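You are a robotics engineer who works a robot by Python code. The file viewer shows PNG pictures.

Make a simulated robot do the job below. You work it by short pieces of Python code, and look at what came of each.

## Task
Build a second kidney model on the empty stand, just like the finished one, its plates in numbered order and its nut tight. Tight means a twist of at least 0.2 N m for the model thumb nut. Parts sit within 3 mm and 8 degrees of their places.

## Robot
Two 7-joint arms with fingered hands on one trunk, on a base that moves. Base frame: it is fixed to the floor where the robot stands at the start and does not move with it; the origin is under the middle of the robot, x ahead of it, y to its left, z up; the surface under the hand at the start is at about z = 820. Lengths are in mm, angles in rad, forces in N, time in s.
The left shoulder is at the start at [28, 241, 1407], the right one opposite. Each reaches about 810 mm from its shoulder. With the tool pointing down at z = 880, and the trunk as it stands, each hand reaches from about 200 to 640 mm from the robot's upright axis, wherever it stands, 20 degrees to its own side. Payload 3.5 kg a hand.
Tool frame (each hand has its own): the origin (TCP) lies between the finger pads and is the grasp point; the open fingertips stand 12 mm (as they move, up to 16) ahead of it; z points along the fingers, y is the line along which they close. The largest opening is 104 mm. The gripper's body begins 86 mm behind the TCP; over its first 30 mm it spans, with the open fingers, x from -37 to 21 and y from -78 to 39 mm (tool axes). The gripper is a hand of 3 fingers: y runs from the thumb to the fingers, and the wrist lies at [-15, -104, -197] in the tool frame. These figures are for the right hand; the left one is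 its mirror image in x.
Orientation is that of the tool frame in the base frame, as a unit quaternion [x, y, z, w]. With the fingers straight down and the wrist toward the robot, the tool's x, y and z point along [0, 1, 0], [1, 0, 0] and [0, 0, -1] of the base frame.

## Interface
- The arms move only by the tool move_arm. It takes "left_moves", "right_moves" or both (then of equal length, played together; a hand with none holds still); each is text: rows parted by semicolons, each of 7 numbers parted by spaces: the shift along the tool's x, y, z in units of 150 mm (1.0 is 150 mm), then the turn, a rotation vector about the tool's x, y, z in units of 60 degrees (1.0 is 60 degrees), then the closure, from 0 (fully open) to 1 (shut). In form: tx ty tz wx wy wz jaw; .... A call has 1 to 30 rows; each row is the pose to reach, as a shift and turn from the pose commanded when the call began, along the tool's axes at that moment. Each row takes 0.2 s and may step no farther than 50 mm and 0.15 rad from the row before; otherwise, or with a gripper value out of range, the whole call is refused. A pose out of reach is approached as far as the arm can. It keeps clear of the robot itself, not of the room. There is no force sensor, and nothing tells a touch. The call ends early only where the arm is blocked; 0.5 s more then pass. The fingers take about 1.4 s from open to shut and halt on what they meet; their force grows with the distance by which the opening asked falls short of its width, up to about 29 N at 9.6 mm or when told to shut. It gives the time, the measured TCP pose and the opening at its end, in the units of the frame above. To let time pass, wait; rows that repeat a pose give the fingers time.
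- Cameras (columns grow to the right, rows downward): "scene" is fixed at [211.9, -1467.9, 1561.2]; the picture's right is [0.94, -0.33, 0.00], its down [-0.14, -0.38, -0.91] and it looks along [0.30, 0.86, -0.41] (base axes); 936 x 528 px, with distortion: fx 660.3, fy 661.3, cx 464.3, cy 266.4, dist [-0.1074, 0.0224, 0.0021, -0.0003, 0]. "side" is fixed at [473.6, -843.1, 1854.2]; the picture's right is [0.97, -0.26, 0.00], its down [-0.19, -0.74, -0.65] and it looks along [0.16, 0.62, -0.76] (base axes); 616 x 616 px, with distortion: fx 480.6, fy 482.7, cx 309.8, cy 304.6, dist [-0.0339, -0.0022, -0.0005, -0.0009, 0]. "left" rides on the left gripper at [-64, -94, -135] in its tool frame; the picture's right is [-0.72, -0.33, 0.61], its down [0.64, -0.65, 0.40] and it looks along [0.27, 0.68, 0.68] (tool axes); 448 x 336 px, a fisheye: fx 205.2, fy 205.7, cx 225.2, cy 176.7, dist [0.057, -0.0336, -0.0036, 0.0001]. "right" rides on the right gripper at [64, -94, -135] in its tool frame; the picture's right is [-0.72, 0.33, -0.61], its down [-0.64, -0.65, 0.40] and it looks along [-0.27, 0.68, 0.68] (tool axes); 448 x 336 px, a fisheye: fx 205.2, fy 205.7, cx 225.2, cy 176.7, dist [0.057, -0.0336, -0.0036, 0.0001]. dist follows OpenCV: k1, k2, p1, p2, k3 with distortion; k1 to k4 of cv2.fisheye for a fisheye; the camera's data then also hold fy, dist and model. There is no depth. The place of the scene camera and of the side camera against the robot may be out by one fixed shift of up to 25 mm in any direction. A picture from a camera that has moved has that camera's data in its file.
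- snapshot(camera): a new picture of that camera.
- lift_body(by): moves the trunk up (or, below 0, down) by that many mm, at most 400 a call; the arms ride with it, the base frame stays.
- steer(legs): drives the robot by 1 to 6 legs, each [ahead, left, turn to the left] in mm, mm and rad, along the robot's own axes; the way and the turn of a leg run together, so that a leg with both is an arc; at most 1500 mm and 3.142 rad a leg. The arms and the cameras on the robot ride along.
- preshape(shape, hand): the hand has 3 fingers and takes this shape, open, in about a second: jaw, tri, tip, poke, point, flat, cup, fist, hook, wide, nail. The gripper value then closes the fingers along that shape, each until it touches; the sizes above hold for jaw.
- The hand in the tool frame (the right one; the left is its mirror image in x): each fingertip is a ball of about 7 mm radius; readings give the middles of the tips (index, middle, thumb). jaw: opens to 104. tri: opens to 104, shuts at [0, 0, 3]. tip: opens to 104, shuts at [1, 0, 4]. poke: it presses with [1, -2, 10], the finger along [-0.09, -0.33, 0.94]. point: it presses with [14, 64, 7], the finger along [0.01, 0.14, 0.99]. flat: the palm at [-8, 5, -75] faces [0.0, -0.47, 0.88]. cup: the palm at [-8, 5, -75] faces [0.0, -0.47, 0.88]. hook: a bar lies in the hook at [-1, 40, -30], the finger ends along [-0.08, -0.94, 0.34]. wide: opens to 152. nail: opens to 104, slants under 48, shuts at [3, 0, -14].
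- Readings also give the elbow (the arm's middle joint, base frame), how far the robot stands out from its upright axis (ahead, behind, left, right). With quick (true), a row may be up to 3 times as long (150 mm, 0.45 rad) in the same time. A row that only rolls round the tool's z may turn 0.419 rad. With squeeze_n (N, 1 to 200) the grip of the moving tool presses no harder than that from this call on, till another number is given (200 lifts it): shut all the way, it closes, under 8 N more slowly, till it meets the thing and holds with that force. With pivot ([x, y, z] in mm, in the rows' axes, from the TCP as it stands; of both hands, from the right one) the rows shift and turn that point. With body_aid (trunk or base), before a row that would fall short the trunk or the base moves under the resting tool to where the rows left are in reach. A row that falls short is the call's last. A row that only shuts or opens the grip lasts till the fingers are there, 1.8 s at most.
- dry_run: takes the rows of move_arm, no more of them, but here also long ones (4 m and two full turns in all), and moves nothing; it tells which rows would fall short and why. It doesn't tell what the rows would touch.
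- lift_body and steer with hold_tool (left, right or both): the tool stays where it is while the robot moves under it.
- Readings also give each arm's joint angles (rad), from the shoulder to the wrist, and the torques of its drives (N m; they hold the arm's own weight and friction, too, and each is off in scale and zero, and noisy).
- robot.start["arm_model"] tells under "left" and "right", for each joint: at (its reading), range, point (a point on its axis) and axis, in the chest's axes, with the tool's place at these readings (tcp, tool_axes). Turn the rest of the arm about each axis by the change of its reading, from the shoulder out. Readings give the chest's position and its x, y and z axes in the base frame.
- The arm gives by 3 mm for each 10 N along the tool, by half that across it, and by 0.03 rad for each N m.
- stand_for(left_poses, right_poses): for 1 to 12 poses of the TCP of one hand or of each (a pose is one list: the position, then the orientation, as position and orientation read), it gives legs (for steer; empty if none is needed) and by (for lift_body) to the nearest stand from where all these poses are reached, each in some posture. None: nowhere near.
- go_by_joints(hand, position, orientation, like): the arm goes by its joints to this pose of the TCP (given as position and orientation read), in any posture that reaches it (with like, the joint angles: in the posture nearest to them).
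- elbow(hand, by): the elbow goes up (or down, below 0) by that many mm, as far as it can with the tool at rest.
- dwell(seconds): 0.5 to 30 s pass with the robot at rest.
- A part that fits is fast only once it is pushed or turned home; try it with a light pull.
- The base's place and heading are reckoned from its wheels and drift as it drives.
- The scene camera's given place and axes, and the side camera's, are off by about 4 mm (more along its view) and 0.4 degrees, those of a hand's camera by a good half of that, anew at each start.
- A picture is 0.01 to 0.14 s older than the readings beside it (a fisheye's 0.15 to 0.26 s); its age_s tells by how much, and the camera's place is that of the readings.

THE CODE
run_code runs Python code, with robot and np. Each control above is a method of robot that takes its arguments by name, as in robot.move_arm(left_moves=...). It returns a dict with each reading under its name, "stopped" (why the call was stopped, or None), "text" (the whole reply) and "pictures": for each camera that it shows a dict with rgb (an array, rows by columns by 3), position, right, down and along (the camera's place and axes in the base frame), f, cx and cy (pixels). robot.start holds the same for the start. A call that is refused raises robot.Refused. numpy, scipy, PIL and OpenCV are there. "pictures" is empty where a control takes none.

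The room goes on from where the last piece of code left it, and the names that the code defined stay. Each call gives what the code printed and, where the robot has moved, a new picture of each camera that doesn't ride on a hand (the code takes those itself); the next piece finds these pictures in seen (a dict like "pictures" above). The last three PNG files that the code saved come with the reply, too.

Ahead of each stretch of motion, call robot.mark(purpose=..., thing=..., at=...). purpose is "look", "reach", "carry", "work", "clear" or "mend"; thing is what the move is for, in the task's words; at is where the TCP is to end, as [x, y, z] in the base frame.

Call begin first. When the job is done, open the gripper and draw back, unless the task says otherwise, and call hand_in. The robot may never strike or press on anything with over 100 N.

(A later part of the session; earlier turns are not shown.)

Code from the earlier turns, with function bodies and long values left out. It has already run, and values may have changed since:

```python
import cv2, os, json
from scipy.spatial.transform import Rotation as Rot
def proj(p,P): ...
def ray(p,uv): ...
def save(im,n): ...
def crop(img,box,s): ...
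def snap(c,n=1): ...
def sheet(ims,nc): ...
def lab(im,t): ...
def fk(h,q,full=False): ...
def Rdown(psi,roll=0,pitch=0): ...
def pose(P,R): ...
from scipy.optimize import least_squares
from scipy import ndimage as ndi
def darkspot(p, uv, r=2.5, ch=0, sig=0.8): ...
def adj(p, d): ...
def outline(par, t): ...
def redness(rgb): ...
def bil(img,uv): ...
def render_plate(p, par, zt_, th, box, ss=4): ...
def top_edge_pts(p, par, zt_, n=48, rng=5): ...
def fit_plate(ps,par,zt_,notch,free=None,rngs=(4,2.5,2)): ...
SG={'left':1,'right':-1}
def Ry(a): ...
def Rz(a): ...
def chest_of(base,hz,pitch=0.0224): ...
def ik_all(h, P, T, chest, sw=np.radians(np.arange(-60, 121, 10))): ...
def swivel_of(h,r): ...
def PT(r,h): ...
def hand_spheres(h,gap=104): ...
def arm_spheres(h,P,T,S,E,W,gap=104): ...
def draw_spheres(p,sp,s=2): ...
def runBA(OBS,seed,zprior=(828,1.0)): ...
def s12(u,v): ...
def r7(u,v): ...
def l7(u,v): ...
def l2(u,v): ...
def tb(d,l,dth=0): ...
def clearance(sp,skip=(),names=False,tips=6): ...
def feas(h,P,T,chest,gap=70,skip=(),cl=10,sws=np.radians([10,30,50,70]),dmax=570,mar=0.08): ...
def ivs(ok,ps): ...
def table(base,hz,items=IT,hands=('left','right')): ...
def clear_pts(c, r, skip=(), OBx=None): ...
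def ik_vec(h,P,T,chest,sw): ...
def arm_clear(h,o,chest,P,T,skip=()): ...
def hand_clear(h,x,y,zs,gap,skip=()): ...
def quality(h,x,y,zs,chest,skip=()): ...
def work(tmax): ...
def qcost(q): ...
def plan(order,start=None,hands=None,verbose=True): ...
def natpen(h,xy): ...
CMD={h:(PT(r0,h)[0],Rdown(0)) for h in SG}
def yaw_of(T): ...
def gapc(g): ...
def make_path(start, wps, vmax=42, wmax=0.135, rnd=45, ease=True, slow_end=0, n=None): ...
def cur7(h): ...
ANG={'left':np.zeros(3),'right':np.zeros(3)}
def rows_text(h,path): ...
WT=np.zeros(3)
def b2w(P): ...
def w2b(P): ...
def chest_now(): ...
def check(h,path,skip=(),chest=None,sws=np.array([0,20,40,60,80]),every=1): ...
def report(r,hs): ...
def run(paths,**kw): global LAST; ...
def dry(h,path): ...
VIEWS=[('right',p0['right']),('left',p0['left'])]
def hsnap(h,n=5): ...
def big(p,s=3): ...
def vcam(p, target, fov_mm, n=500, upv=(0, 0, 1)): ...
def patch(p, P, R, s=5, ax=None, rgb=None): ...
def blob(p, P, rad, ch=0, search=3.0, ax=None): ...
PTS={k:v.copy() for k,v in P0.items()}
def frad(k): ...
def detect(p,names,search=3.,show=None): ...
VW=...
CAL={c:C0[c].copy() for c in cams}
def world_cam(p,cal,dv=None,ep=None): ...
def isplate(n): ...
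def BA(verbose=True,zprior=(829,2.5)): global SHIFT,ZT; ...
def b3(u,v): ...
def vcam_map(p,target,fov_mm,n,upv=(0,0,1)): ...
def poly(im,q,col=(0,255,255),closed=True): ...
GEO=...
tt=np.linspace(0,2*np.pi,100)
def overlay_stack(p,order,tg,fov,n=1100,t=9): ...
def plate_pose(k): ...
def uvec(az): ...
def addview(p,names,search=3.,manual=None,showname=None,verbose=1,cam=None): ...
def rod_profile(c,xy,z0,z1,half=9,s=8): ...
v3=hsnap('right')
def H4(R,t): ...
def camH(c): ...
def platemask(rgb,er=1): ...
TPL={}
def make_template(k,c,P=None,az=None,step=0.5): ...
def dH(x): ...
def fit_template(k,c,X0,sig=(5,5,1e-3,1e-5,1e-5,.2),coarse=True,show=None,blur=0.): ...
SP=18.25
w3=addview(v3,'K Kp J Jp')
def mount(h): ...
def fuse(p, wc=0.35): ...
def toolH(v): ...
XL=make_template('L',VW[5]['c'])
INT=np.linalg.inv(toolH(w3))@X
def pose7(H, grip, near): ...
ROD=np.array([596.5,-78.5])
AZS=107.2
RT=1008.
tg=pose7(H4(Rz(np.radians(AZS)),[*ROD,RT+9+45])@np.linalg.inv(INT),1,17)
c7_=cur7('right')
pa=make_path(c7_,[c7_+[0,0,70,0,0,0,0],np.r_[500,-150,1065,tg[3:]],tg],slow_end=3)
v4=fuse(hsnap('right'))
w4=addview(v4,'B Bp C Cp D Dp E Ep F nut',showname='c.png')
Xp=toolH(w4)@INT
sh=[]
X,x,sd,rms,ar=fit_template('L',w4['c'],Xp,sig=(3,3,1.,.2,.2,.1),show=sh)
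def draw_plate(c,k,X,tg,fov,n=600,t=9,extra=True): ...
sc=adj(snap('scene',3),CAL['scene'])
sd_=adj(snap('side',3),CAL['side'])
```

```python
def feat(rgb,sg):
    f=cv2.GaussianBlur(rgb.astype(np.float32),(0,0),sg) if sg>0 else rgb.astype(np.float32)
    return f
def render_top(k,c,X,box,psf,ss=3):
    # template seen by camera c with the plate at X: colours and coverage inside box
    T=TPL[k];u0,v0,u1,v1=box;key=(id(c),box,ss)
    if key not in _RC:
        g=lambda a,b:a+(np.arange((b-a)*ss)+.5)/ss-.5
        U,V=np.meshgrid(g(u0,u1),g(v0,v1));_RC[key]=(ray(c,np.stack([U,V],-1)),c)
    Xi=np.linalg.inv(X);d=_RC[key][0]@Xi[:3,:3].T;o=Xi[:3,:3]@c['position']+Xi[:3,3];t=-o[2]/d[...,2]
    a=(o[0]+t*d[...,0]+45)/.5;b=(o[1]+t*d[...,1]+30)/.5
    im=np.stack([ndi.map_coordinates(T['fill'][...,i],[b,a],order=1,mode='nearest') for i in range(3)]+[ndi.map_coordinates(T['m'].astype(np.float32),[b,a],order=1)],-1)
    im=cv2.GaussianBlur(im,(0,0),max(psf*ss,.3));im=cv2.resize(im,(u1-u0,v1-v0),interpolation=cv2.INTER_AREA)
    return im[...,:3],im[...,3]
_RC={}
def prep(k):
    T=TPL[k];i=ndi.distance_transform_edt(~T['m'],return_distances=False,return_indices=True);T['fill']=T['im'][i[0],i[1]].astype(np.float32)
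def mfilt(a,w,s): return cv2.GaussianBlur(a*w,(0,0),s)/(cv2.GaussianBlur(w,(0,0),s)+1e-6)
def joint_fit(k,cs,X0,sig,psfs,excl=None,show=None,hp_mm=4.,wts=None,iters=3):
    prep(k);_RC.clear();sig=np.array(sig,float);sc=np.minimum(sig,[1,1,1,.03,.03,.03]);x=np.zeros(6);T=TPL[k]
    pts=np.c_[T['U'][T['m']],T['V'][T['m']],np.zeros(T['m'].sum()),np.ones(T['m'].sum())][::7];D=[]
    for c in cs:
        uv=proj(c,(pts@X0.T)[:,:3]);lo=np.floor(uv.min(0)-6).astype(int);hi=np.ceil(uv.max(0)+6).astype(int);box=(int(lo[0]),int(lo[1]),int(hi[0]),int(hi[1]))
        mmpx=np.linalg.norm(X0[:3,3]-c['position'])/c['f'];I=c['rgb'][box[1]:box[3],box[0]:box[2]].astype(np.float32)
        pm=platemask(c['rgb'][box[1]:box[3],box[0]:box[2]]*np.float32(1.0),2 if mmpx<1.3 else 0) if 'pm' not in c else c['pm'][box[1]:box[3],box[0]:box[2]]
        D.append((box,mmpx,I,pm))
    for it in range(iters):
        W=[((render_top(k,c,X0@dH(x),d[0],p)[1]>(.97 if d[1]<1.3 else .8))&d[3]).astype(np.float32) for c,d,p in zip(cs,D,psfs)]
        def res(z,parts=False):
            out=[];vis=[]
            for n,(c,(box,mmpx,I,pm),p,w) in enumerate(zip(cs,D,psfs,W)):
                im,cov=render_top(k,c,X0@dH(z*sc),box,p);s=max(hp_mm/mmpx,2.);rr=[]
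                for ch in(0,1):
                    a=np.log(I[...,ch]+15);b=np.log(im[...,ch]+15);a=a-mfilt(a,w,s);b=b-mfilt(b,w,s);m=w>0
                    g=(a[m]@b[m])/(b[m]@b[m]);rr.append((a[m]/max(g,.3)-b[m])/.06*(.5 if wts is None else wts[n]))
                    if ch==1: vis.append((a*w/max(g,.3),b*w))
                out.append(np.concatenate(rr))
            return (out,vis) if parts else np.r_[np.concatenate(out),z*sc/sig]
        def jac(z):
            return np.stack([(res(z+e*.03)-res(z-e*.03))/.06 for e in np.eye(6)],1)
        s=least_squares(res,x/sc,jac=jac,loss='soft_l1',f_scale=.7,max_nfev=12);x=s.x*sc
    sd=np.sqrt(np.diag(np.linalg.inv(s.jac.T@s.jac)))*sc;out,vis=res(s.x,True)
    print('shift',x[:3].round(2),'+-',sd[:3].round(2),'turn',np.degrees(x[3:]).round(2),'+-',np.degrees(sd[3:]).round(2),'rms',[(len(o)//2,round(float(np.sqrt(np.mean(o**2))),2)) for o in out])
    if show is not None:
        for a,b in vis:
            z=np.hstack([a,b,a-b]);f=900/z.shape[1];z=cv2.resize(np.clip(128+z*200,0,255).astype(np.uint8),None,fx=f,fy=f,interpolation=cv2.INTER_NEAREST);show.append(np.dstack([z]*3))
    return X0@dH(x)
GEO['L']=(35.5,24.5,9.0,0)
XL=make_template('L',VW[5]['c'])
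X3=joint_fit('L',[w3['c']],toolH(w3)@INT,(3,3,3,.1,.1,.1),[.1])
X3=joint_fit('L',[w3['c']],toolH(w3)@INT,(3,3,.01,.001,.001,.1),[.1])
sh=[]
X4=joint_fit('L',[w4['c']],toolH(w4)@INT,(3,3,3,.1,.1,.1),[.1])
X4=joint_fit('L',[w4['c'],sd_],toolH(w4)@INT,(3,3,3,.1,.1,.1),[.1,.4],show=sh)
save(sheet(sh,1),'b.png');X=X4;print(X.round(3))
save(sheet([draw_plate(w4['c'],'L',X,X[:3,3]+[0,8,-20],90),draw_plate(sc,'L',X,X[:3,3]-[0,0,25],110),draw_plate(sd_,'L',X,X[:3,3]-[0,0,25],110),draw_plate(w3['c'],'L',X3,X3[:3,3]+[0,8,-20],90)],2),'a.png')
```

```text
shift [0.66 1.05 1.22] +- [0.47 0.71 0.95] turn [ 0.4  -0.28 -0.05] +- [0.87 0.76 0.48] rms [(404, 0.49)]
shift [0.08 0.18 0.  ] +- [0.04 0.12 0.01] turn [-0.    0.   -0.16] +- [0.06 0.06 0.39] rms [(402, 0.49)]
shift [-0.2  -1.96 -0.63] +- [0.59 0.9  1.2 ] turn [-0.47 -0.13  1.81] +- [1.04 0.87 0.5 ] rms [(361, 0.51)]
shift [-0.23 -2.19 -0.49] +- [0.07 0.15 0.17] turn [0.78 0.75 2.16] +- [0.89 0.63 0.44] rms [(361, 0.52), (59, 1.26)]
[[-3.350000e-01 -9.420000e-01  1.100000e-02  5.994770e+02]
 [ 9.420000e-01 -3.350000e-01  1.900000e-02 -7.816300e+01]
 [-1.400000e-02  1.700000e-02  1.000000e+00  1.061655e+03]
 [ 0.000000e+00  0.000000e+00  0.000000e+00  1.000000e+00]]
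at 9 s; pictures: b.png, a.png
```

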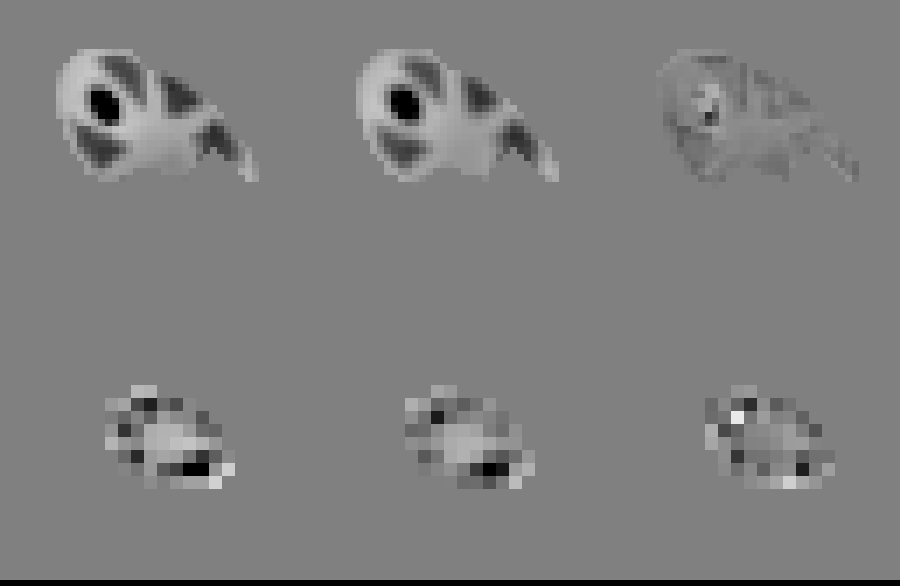

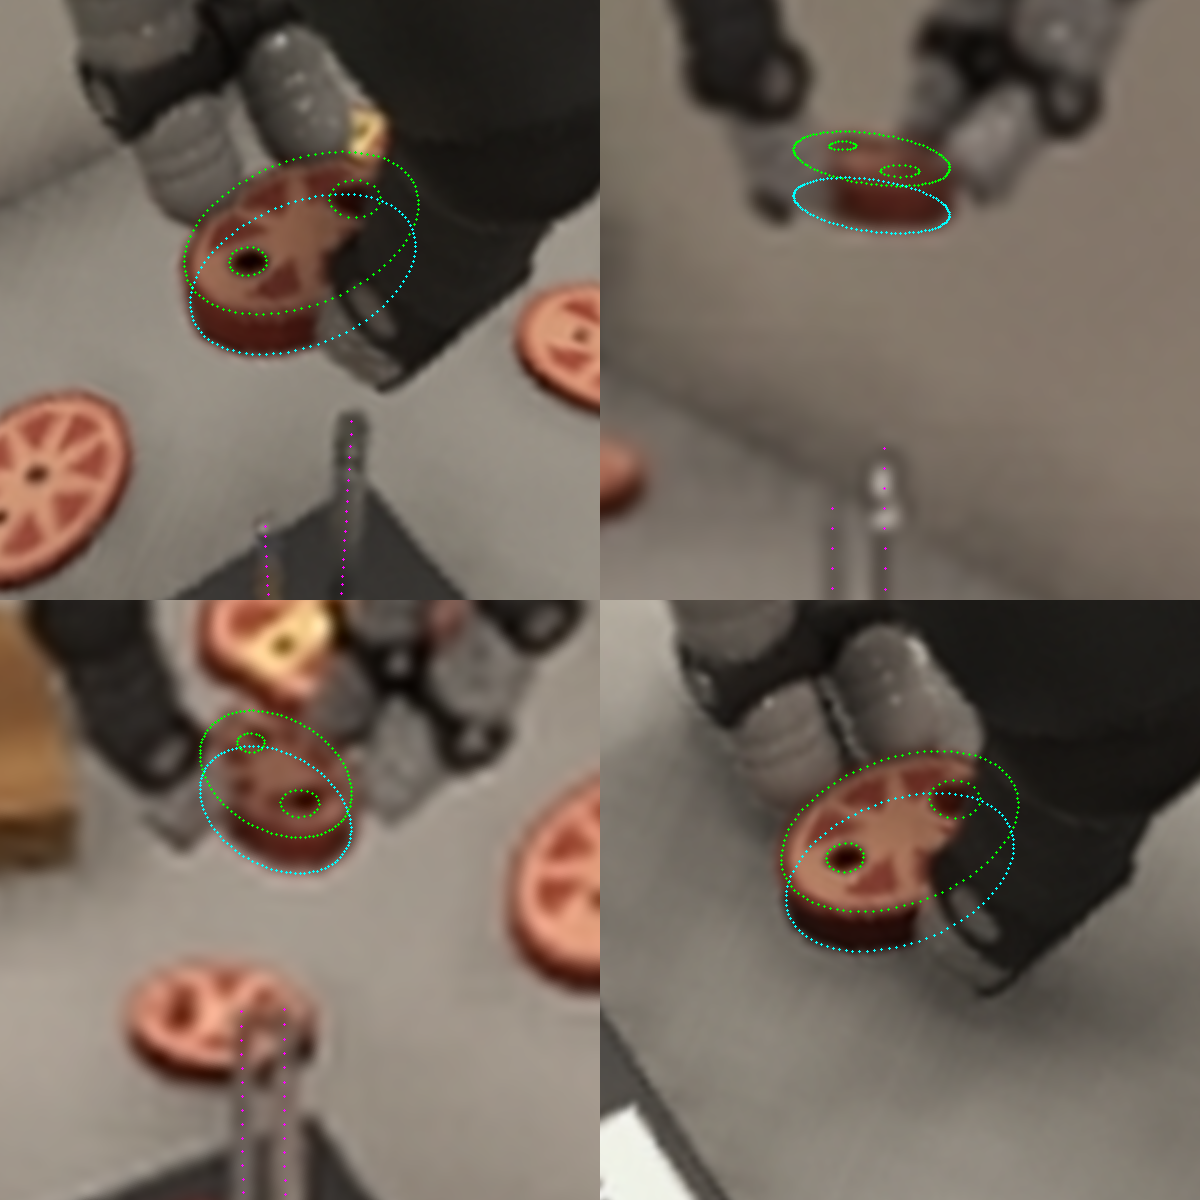

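```python
def rod_centre(c,xy,z0,z1,rad,step=8):
    # lateral offset of a rod from its expected place, in bands of height; only where both sides show the same plain background
    im,g,zs,rt=rod_profile(c,xy,z0,z1,9,8);im=im.astype(float);out=[]
    mmpx=np.linalg.norm(np.r_[xy,(z0+z1)/2]-c['position'])/c['f']
    for i in range(0,len(zs)-step*8+1,step*8):
        pr=im[i:i+step*8].mean(0);e=rad+1.6*mmpx+.6
        l=pr[(g<-e)&(g>-e-1.5)].mean(0);r_=pr[(g>e)&(g<e+1.5)].mean(0)
        if np.abs(l-r_).max()>9: continue
        d=np.abs(pr-(l+(r_-l)*((g+e)/(2*e))[:,None])).sum(1)*(np.abs(g)<e)
        if d.max()<25: continue
        # outer half-height crossings, each side against its own first peak
        def side(dd,gg):
            pk=dd[np.abs(gg)>rad*.35].max();j=np.where(dd>=pk/2)[0][0];return gg[j]
        a=side(d[g<0],g[g<0]);b=side(d[g>0][::-1],g[g>0][::-1])
        out.append((zs[i+step*4],(a+b)/2,b-a,d.max()))
    return np.array(out),rt
PIN=ROD+SP*uvec(AZS)[:2]
for j in [0,3,4,5,7]:
    for nm,xy,rad,z1 in(('rod',ROD,3,1005),('pin',PIN,2,986)):
        o,rt=rod_centre(VW[j]['c'],xy,848,z1,rad);print(j,VW[j]['cam'],nm,rt[:2].round(2),[(int(a),round(b,1),round(w_,1)) for a,b,w_,_ in o])
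ims=[]
for j in [4,5,7]:
    for xy,z in((ROD,1005),(PIN,988)):
        tg_=np.r_[xy,z];im=vcam(VW[j]['c'],tg_,24,400).copy();cv2.drawMarker(im,(200,200),(0,255,0),0,12);cv2.circle(im,(200,200),int((2.75 if z>1000 else 2)/24*400),(0,255,0),1);ims.append(im)
save(sheet(ims[0::2]+ims[1::2],3),'a.png')
```

```text
0 scene rod [ 0.96 -0.27] [(985, np.float64(-1.1), np.float64(11.6)), (865, np.float64(0.4), np.float64(5.8))]
0 scene pin [ 0.97 -0.26] [(862, np.float64(2.1), np.float64(8.9)), (854, np.float64(0.8), np.float64(10.9))]
3 right rod [ 0.26 -0.97] [(1001, np.float64(0.3), np.float64(6.6)), (929, np.float64(-0.1), np.float64(6.4)), (921, np.float64(-1.7), np.float64(9.1)), (913, np.float64(-0.8), np.float64(6.8)), (897, np.float64(0.3), np.float64(5.6)), (889, np.float64(0.0), np.float64(6.0)), (881, np.float64(0.2), np.float64(6.5)), (873, np.float64(0.6), np.float64(5.9)), (865, np.float64(0.6), np.float64(5.5)), (857, np.float64(0.8), np.float64(5.8))]
3 right pin [ 0.33 -0.94] [(982, np.float64(0.0), np.float64(4.0)), (942, np.float64(0.1), np.float64(3.9)), (934, np.float64(0.1), np.float64(3.8)), (926, np.float64(-0.9), np.float64(8.1)), (918, np.float64(0.2), np.float64(4.0)), (886, np.float64(0.9), np.float64(5.4)), (878, np.float64(0.4), np.float64(5.1)), (870, np.float64(0.4), np.float64(5.0))]
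4 right rod [ 0.25 -0.97] [(1001, np.float64(-0.2), np.float64(7.1)), (993, np.float64(-0.1), np.float64(6.8)), (985, np.float64(-0.1), np.float64(5.6)), (977, np.float64(-0.2), np.float64(5.6)), (969, np.float64(-0.2), np.float64(5.6)), (961, np.float64(-0.3), np.float64(5.6)), (953, np.float64(-0.6), np.float64(5.4)), (945, np.float64(0.0), np.float64(7.0)), (937, np.float64(-0.5), np.float64(5.8)), (929, np.float64(-0.4), np.float64(5.8)), (921, np.float64(-0.4), np.float64(5.5)), (881, np.float64(0.4), np.float64(8.5)), (873, np.float64(-0.3), np.float64(6.1)), (865, np.float64(-0.4), np.float64(5.9)), (857, np.float64(-0.3), np.float64(6.1))]
4 right pin [ 0.3  -0.95] [(982, np.float64(0.0), np.float64(4.0)), (974, np.float64(0.0), np.float64(3.8)), (966, np.float64(-0.1), np.float64(3.9)), (958, np.float64(-0.1), np.float64(4.1)), (950, np.float64(-0.2), np.float64(3.9)), (942, np.float64(-0.1), np.float64(4.0)), (934, np.float64(0.1), np.float64(3.9)), (926, np.float64(-0.1), np.float64(3.9)), (918, np.float64(0.1), np.float64(3.8)), (910, np.float64(-0.1), np.float64(4.0)), (878, np.float64(0.1), np.float64(6.5)), (870, np.float64(-0.2), np.float64(6.2)), (862, np.float64(-0.1), np.float64(6.6)), (854, np.float64(-0.1), np.float64(4.9))]
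5 right rod [ 0.19 -0.98] [(1001, np.float64(-0.1), np.float64(5.9)), (993, np.float64(-0.1), np.float64(5.9)), (985, np.float64(-0.1), np.float64(5.6)), (977, np.float64(-0.1), np.float64(5.5)), (969, np.float64(-0.1), np.float64(5.5)), (961, np.float64(-0.2), np.float64(5.6)), (953, np.float64(-0.1), np.float64(5.5)), (945, np.float64(-0.1), np.float64(5.8)), (937, np.float64(-0.1), np.float64(5.8)), (929, np.float64(-0.1), np.float64(5.8)), (921, np.float64(-0.2), np.float64(5.6)), (913, np.float64(-0.3), np.float64(5.6)), (905, np.float64(-0.4), np.float64(5.5)), (889, np.float64(-0.2), np.float64(6.1)), (881, np.float64(-0.2), np.float64(5.5)), (857, np.float64(-0.2), np.float64(5.9))]
5 right pin [ 0.24 -0.97] [(982, np.float64(0.1), np.float64(3.6)), (974, np.float64(0.1), np.float64(3.6)), (966, np.float64(0.0), np.float64(3.8)), (958, np.float64(0.1), np.float64(3.6)), (950, np.float64(0.1), np.float64(3.6)), (942, np.float64(0.1), np.float64(3.8)), (934, np.float64(0.1), np.float64(3.6)), (926, np.float64(0.0), np.float64(3.8)), (918, np.float64(-0.1), np.float64(4.0)), (910, np.float64(0.1), np.float64(3.9)), (902, np.float64(0.0), np.float64(3.8)), (886, np.float64(0.1), np.float64(4.0)), (878, np.float64(0.1), np.float64(3.6)), (854, np.float64(0.4), np.float64(3.2))]
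7 right rod [-0.37 -0.93] [(1001, np.float64(0.1), np.float64(5.6)), (985, np.float64(1.3), np.float64(8.1)), (969, np.float64(0.2), np.float64(6.1)), (961, np.float64(0.2), np.float64(5.6)), (945, np.float64(-0.1), np.float64(4.8)), (937, np.float64(0.8), np.float64(7.1)), (929, np.float64(-0.1), np.float64(6.5)), (905, np.float64(0.1), np.float64(5.1)), (897, np.float64(-0.1), np.float64(5.6)), (889, np.float64(0.2), np.float64(5.9)), (881, np.float64(0.1), np.float64(5.9)), (873, np.float64(-0.1), np.float64(5.8)), (865, np.float64(-0.2), np.float64(5.8)), (857, np.float64(-0.2), np.float64(5.6))]
7 right pin [-0.24 -0.97] [(974, np.float64(0.4), np.float64(3.9)), (966, np.float64(0.2), np.float64(4.4)), (958, np.float64(0.2), np.float64(4.5)), (950, np.float64(0.4), np.float64(5.0)), (942, np.float64(0.1), np.float64(4.8)), (934, np.float64(0.1), np.float64(3.9)), (926, np.float64(0.0), np.float64(3.8)), (918, np.float64(0.0), np.float64(3.8)), (910, np.float64(0.1), np.float64(3.9)), (902, np.float64(0.1), np.float64(3.6)), (894, np.float64(0.0), np.float64(3.8)), (886, np.float64(0.0), np.float64(3.8)), (870, np.float64(-0.1), np.float64(3.9)), (862, np.float64(-0.1), np.float64(3.9)), (854, np.float64(-0.1), np.float64(3.6))]
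at 9 s; pictures: a.png
```

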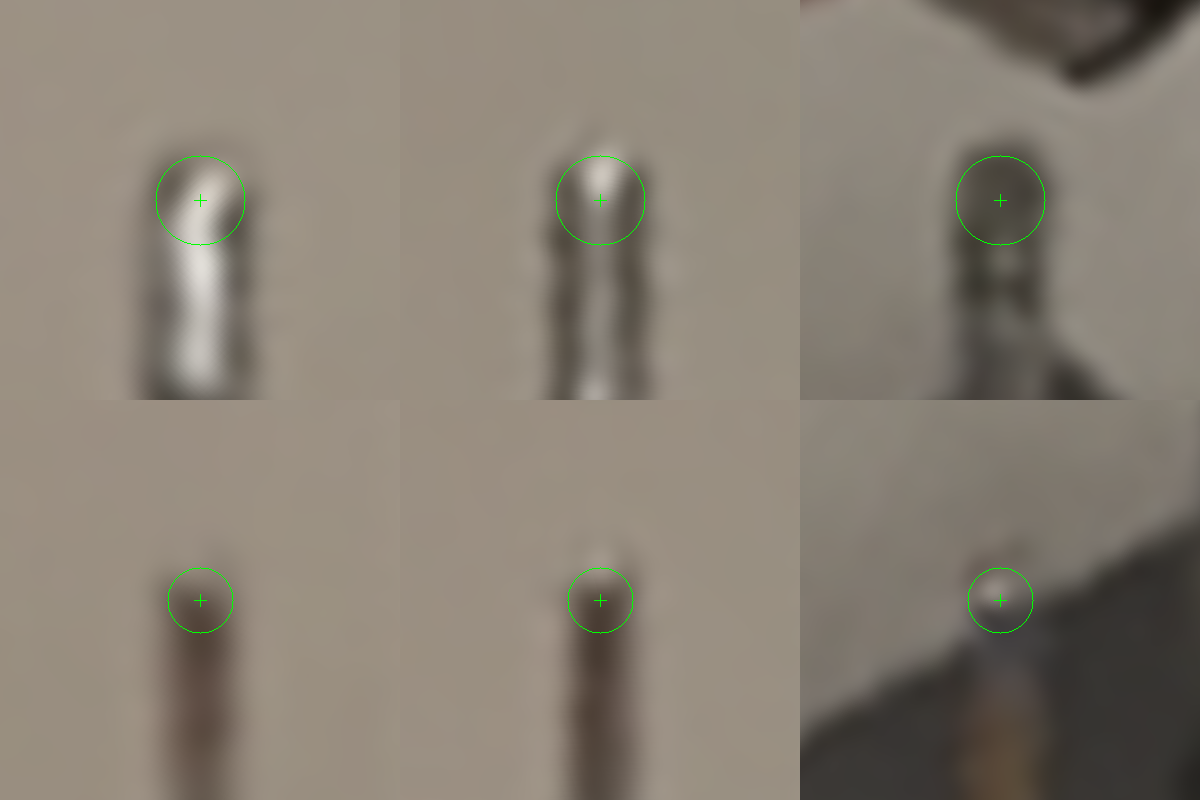

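```python
ROD=np.array([596.2,-78.4]);AZS=106.9;SP=18.15;RT=1008.4
def cmdH(h): return H4(CMD[h][1],CMD[h][0])
def Wb(): return H4(Rz(WT[2]),[WT[0],WT[1],0])
def aim(h,X,z,grip=1,level=1.0,dxy=(0,0)):
    # command that brings the held part from X (world) over the rod at height z
    rv=Rot.from_matrix(X[:3,:3]@Rz(np.radians(AZS)).T).as_rotvec();rv[2]=0
    Xt=H4(Rot.from_rotvec(rv*(1-level)).as_matrix()@Rz(np.radians(AZS)),[*(ROD+dxy),z])
    D=np.linalg.inv(Wb())@Xt@np.linalg.inv(X)@Wb()
    return pose7(D@cmdH(h),grip,ANG[h][0])
print('tool actual - cmd',(toolH(w4)[:3,3]-CMD['right'][0]).round(2))
INT4=np.linalg.inv(toolH(w4))@X4
tg=aim('right',X4,RT+9+3,level=0.3);print(tg.round(2),cur7('right').round(2))
r=run({'right':make_path(cur7('right'),[tg],slow_end=3,n=4)},squeeze_n=10)
v5=fuse(hsnap('right'));w5=addview(v5,'B Bp C Cp D Dp E Ep nut',showname='c.png')
print('tool actual - cmd',(toolH(w5)[:3,3]-CMD['right'][0]).round(2))
sc=adj(snap('scene',3),CAL['scene']);sd_=adj(snap('side',3),CAL['side'])
X5=joint_fit('L',[w5['c']],toolH(w5)@INT4,(1,1,.1,.005,.005,.03),[.1]);X=X5;print(X.round(3))
for nm,xy,rad,z1 in(('rod',ROD,3,985),('pin',ROD+SP*uvec(AZS)[:2],2,986)):
    o,rt=rod_centre(w5['c'],xy,848,z1,rad);print(nm,rt[:2].round(2),o[:,:3].round(1).tolist())
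save(sheet([draw_plate(w5['c'],'L',X,X[:3,3]+[0,8,-20],90),draw_plate(sc,'L',X,X[:3,3]-[0,0,15],80),draw_plate(sd_,'L',X,X[:3,3]-[0,0,15],80),vcam(sc,X[:3,3]-[0,0,15],80,600)],2),'a.png')
```

```text
tool actual - cmd [ 0.78 -0.1   0.13]
[ 5.9415e+02 -6.8320e+01  1.0219e+03  1.3010e+01  5.8000e-01 -1.7300e+00
  1.0000e+00] [ 5.96970e+02 -6.81900e+01  1.06311e+03  1.56700e+01  3.40000e-01
 -1.44000e+00  1.00000e+00]
t9.9 right pos [ 596.2  -66.8 1020.9] err [ 2.   1.5 -1. ] rot err [0.01 0.2  0.08] gap 17.3 swivel 32 q [0.78, 0.09, -0.7, 1.14, 0.28, -1.07, 0.4] tips [[4.1, 14.9, 4.1], [-10.6, 15.4, 3.3], [1.0, -18.8, 2.8]]
ZT 830.10 +- 1.12  rms 0.39 shift [ -9.2 -26.7  12.9]
scene [ -8.63 -27.63  12.19] [-0.1   0.07 -0.27] +- [2.1 2.1 2.2]
side [-10.17 -26.62  14.11] [ 0.01  0.07 -0.02] +- [2.1 2.1 2.1]
left [ 0.56 -0.5   1.95] [-0.1   0.02 -0.08] +- [1.1 1.  1. ]
right [ 0.01  0.45 -1.62] [-0.11  0.    0.12] +- [1. 1. 1.]
7 right dv [-0.46 -0.34 -0.81] [-0.16  0.19  0.07] {}
8 right dv [0.33 0.52 1.06] [ 0.15 -0.16  0.06] {'B': [0.4, -0.1]}
tool actual - cmd [1.42 1.14 0.4 ]
shift [0.05 0.64 0.01] +- [0.09 0.17 0.1 ] turn [-0.74 -0.26 -2.97] +- [0.87 0.48 0.47] rms [(354, 0.51)]
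[[-2.390000e-01 -9.710000e-01 -6.000000e-03  5.962130e+02]
 [ 9.710000e-01 -2.390000e-01  0.000000e+00 -7.726100e+01]
 [-2.000000e-03 -6.000000e-03  1.000000e+00  1.020636e+03]
 [ 0.000000e+00  0.000000e+00  0.000000e+00  1.000000e+00]]
rod [-0.4  -0.91] [[965.0, 0.8, 6.9], [957.0, 0.0, 11.2], [949.0, 0.4, 6.6], [941.0, 0.6, 6.1], [925.0, 0.6, 6.1], [909.0, 0.3, 5.1], [901.0, 0.3, 5.4], [893.0, 0.2, 5.2], [885.0, 0.1, 5.2], [877.0, -0.1, 5.0], [869.0, 0.1, 5.9], [861.0, 0.2, 5.9], [853.0, 0.1, 5.5]]
pin [-0.29 -0.96] [[982.0, 0.8, 4.0], [942.0, 0.6, 4.5], [926.0, 0.4, 4.0], [918.0, 0.4, 3.9], [910.0, 0.6, 3.6], [902.0, 0.8, 3.9], [894.0, 0.4, 3.9], [886.0, 0.2, 3.8], [878.0, 0.2, 3.6], [870.0, 0.2, 3.5], [862.0, 0.2, 3.6], [854.0, 0.2, 3.9]]
at 10 s; pictures: scene, side, c.png, a.png
```

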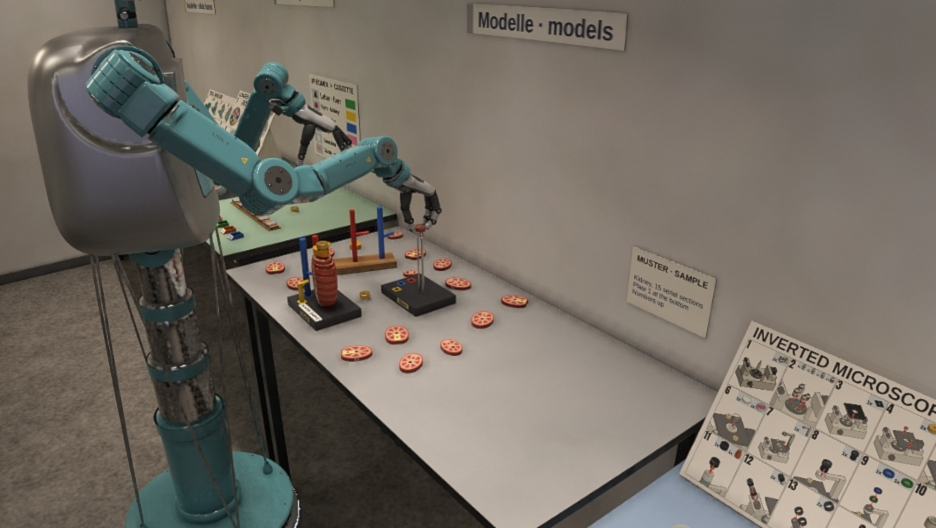

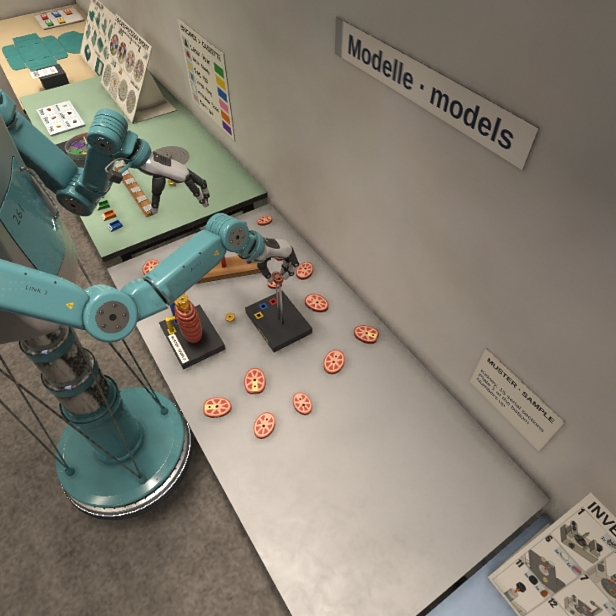

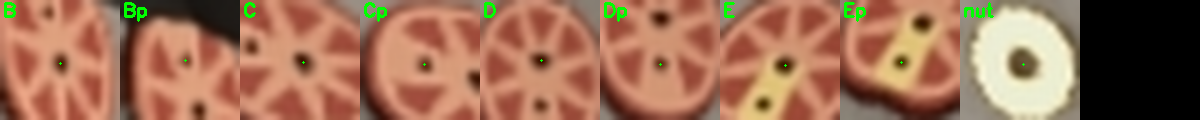

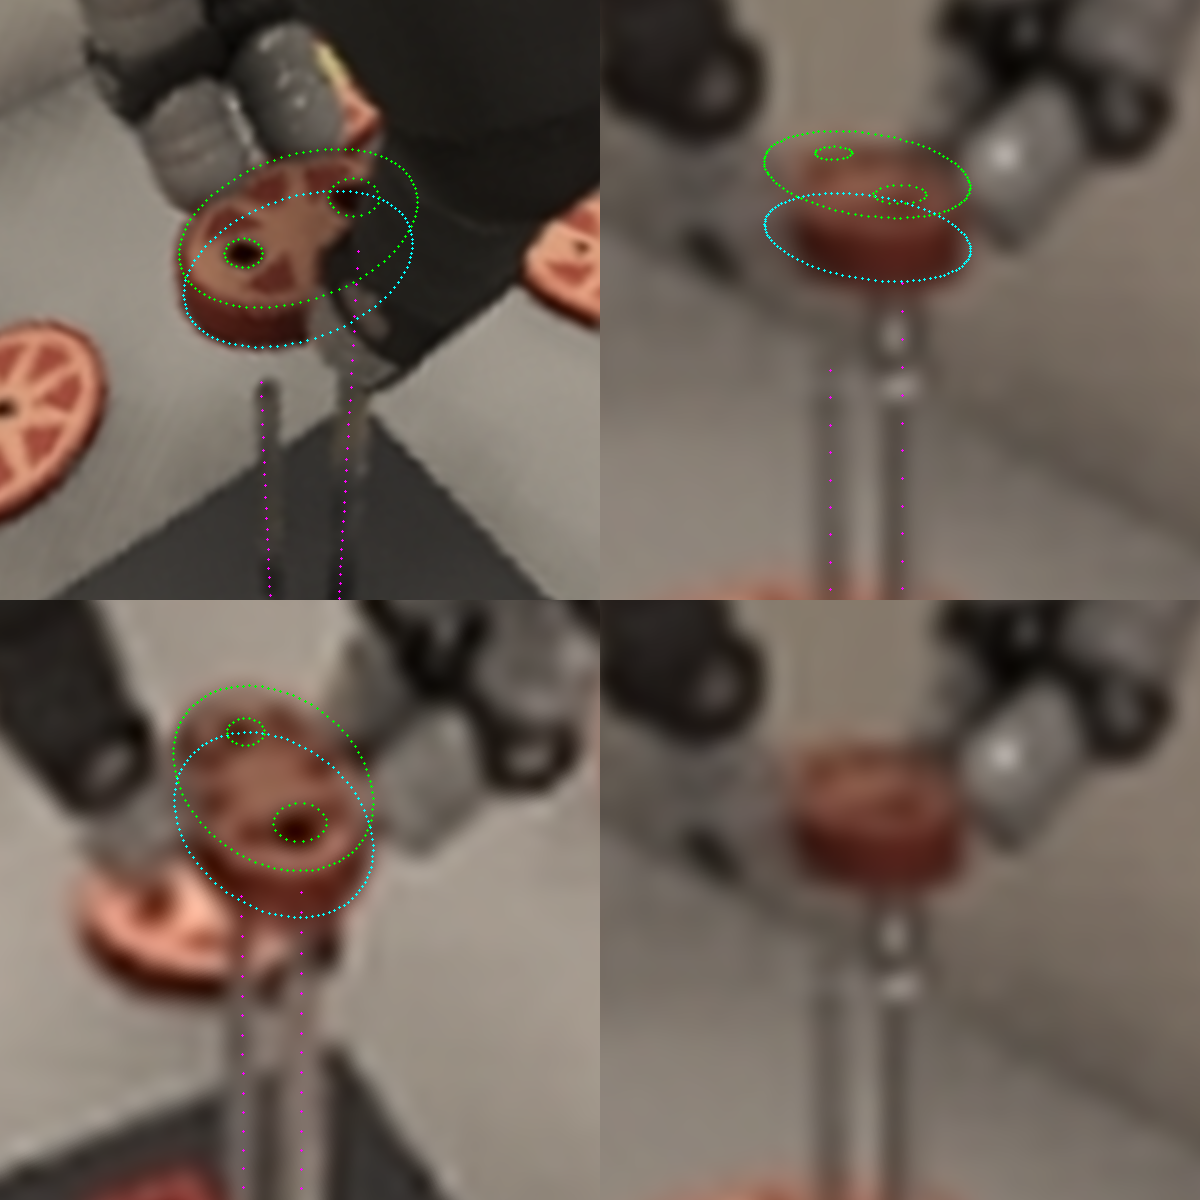

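```python
bx=(185,185,245,255)
ims=[crop(v['rgb'],bx,7) for v in(v3,v4,v5)]
g=lambda v:np.log(crop(v['rgb'],bx,7).astype(float).mean(-1)+10)
def ana(a,b):
    a=(a-ndi.gaussian_filter(a,30))*200+128;b=(b-ndi.gaussian_filter(b,30))*200+128
    return np.clip(np.dstack([a,b,b]),0,255).astype(np.uint8)
v5b=hsnap('right');VIEWS.pop()
save(sheet(ims+[ana(g(v3),g(v4)),ana(g(v4),g(v5)),ana(g(v5),g(v5b))],3),'a.png')
for v,w in((v3,w3),(v4,w4),(v5,w5)):
    Xq=toolH(w)@INT4;uv,_=blob(w['c'],(Xq@[SP,0,0,1])[:3],2.5);print(uv)
```

```text
[208.12840261 213.49684998]
[208.51894585 212.66335084]
[208.85150903 212.47689846]
at 10 s; pictures: a.png
```

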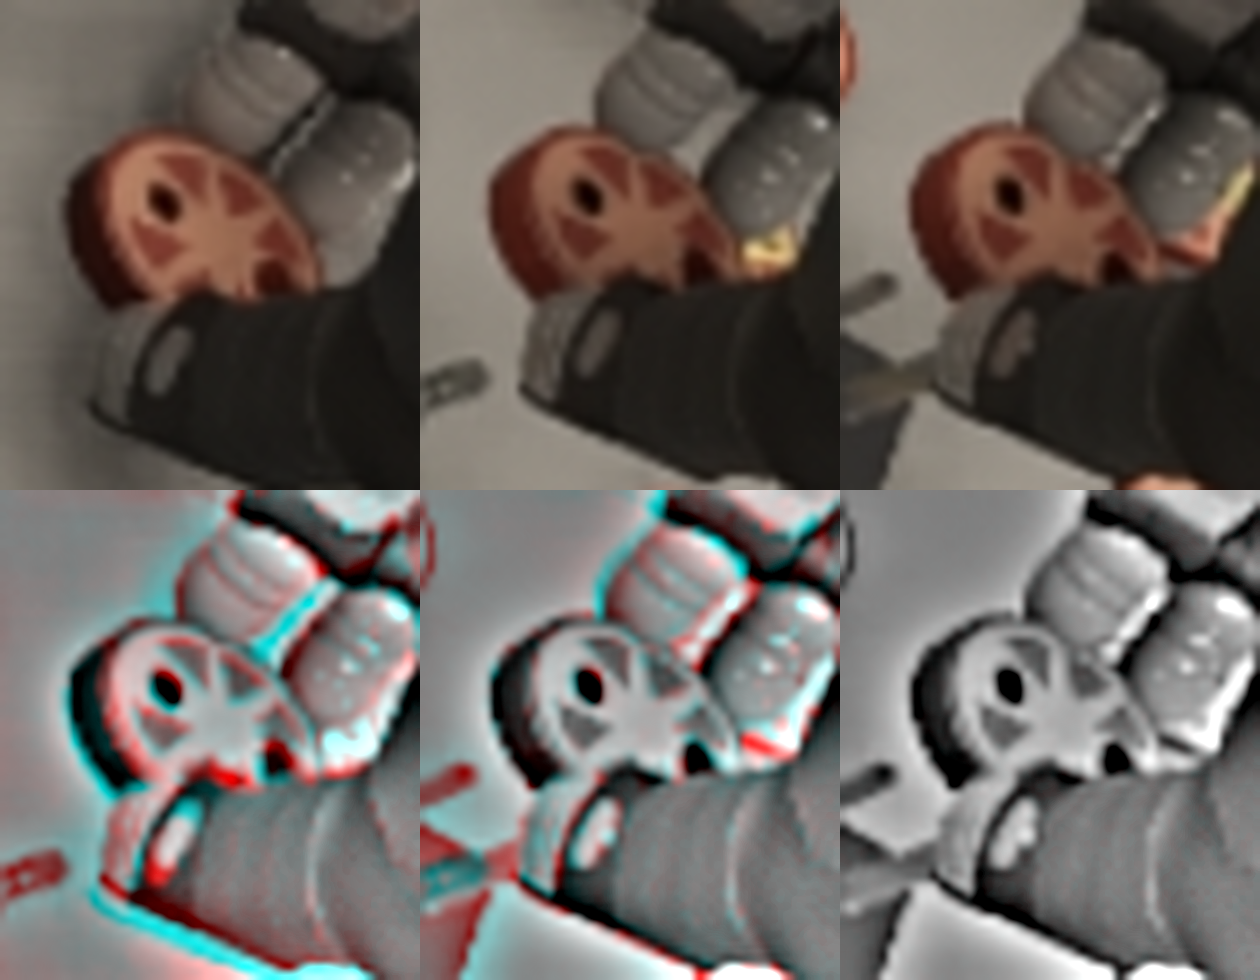

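```python
def tip_uv(c,P,rad,show=None):
    # centre of a rounded rod end: edge points round the upper half against the local background
    P=np.array(P,float);o=np.asarray(c['position']);a=P-o;D=np.linalg.norm(a);a/=D;rt=np.cross(a,[0,0,1]);rt/=np.linalg.norm(rt);upv=np.cross(rt,a)
    mmpx=D/c['f'];R=rad+5
    im,U,V,X=patch(c,P,R,8,[rt,upv]);best=None
    def model(cx,cy):
        d=np.where(V>cy,np.hypot(U-cx,V-cy),np.abs(U-cx));return 0.5*(1-np.tanh((d-rad)/(1.0*mmpx)))
    def cost(z,full=False):
        m=model(*z);d=np.where(V>z[1],np.hypot(U-z[0],V-z[1]),np.abs(U-z[0]));w=(d>rad-1.1)&(d<rad+2.2)&(V>z[1]-rad*.8)
        A=np.c_[np.ones(w.sum()),m[w]];y=im[w];co=np.linalg.lstsq(A,y,rcond=None)[0];e=y-A@co
        v=(e**2).sum()/((y-y.mean(0))**2).sum()
        return (v,co[1].mean()) if full else v
    gs=[(x,y) for x in np.arange(-2,2.01,.5) for y in np.arange(-2,2.01,.5)];z=np.array(min(gs,key=cost))
    from scipy.optimize import minimize
    z=minimize(cost,z,method='Nelder-Mead',options=dict(xatol=.02,fatol=1e-4,initial_simplex=[z,z+[.3,0],z+[0,.3]])).x
    v,con=cost(z,True)
    if show is not None:
        q=cv2.resize(np.clip(im[::-1],0,255).astype(np.uint8),(300,300),interpolation=cv2.INTER_CUBIC);s=150/R
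        cv2.circle(q,(int((150+z[0]*s)*16),int((150-z[1]*s)*16)),int(rad*s*16),(0,255,0),1,cv2.LINE_AA,4);cv2.drawMarker(q,(150,150),(255,0,255),0,8);show.append(lab(q,'%.2f %d'%(v,con)))
    return proj(c,P+z[0]*rt+z[1]*upv),z,v
def rod_obs(c,xy,z0,z1,rad):
    o,rt=rod_centre(c,xy,z0,z1,rad);out=[]
    for z,off,wd,con in o.reshape(-1,4):
        if abs(wd-(2*rad-.3))>.55: continue
        P=np.r_[xy,z];uv=proj(c,P+off*rt);t=proj(c,P+[0,0,1])-proj(c,P);t/=np.linalg.norm(t);out.append((z,uv,np.array([-t[1],t[0]])))
    return out
PTS['rt']=np.r_[ROD,1005.6];PTS['pt']=np.r_[ROD+SP*uvec(AZS)[:2],989.]
sh=[]
for j in [3,4,5,7,8]:
    c=VW[j]['c']
    for k,rad in(('rt',2.75),('pt',1.85)):
        uv,z,v=tip_uv(c,PTS[k],rad,sh);print(j,k,z.round(2),round(v,2))
save(sheet(sh[0::2]+sh[1::2],5),'a.png')
```

```text
3 rt [ 0.23 -0.17] 0.08
3 pt [-0.62  1.76] 0.65
4 rt [0.27 0.3 ] 0.55
4 pt [-0.1  -2.07] 0.04
5 rt [0.19 0.53] 0.6
5 pt [ 0.14 -1.75] 0.08
7 rt [0.35 0.21] 0.02
7 pt [0.35 2.13] 0.53
8 rt [-2.08  0.31] 0.7
8 pt [ 0.97 -0.99] 0.04
at 10 s; pictures: a.png
```

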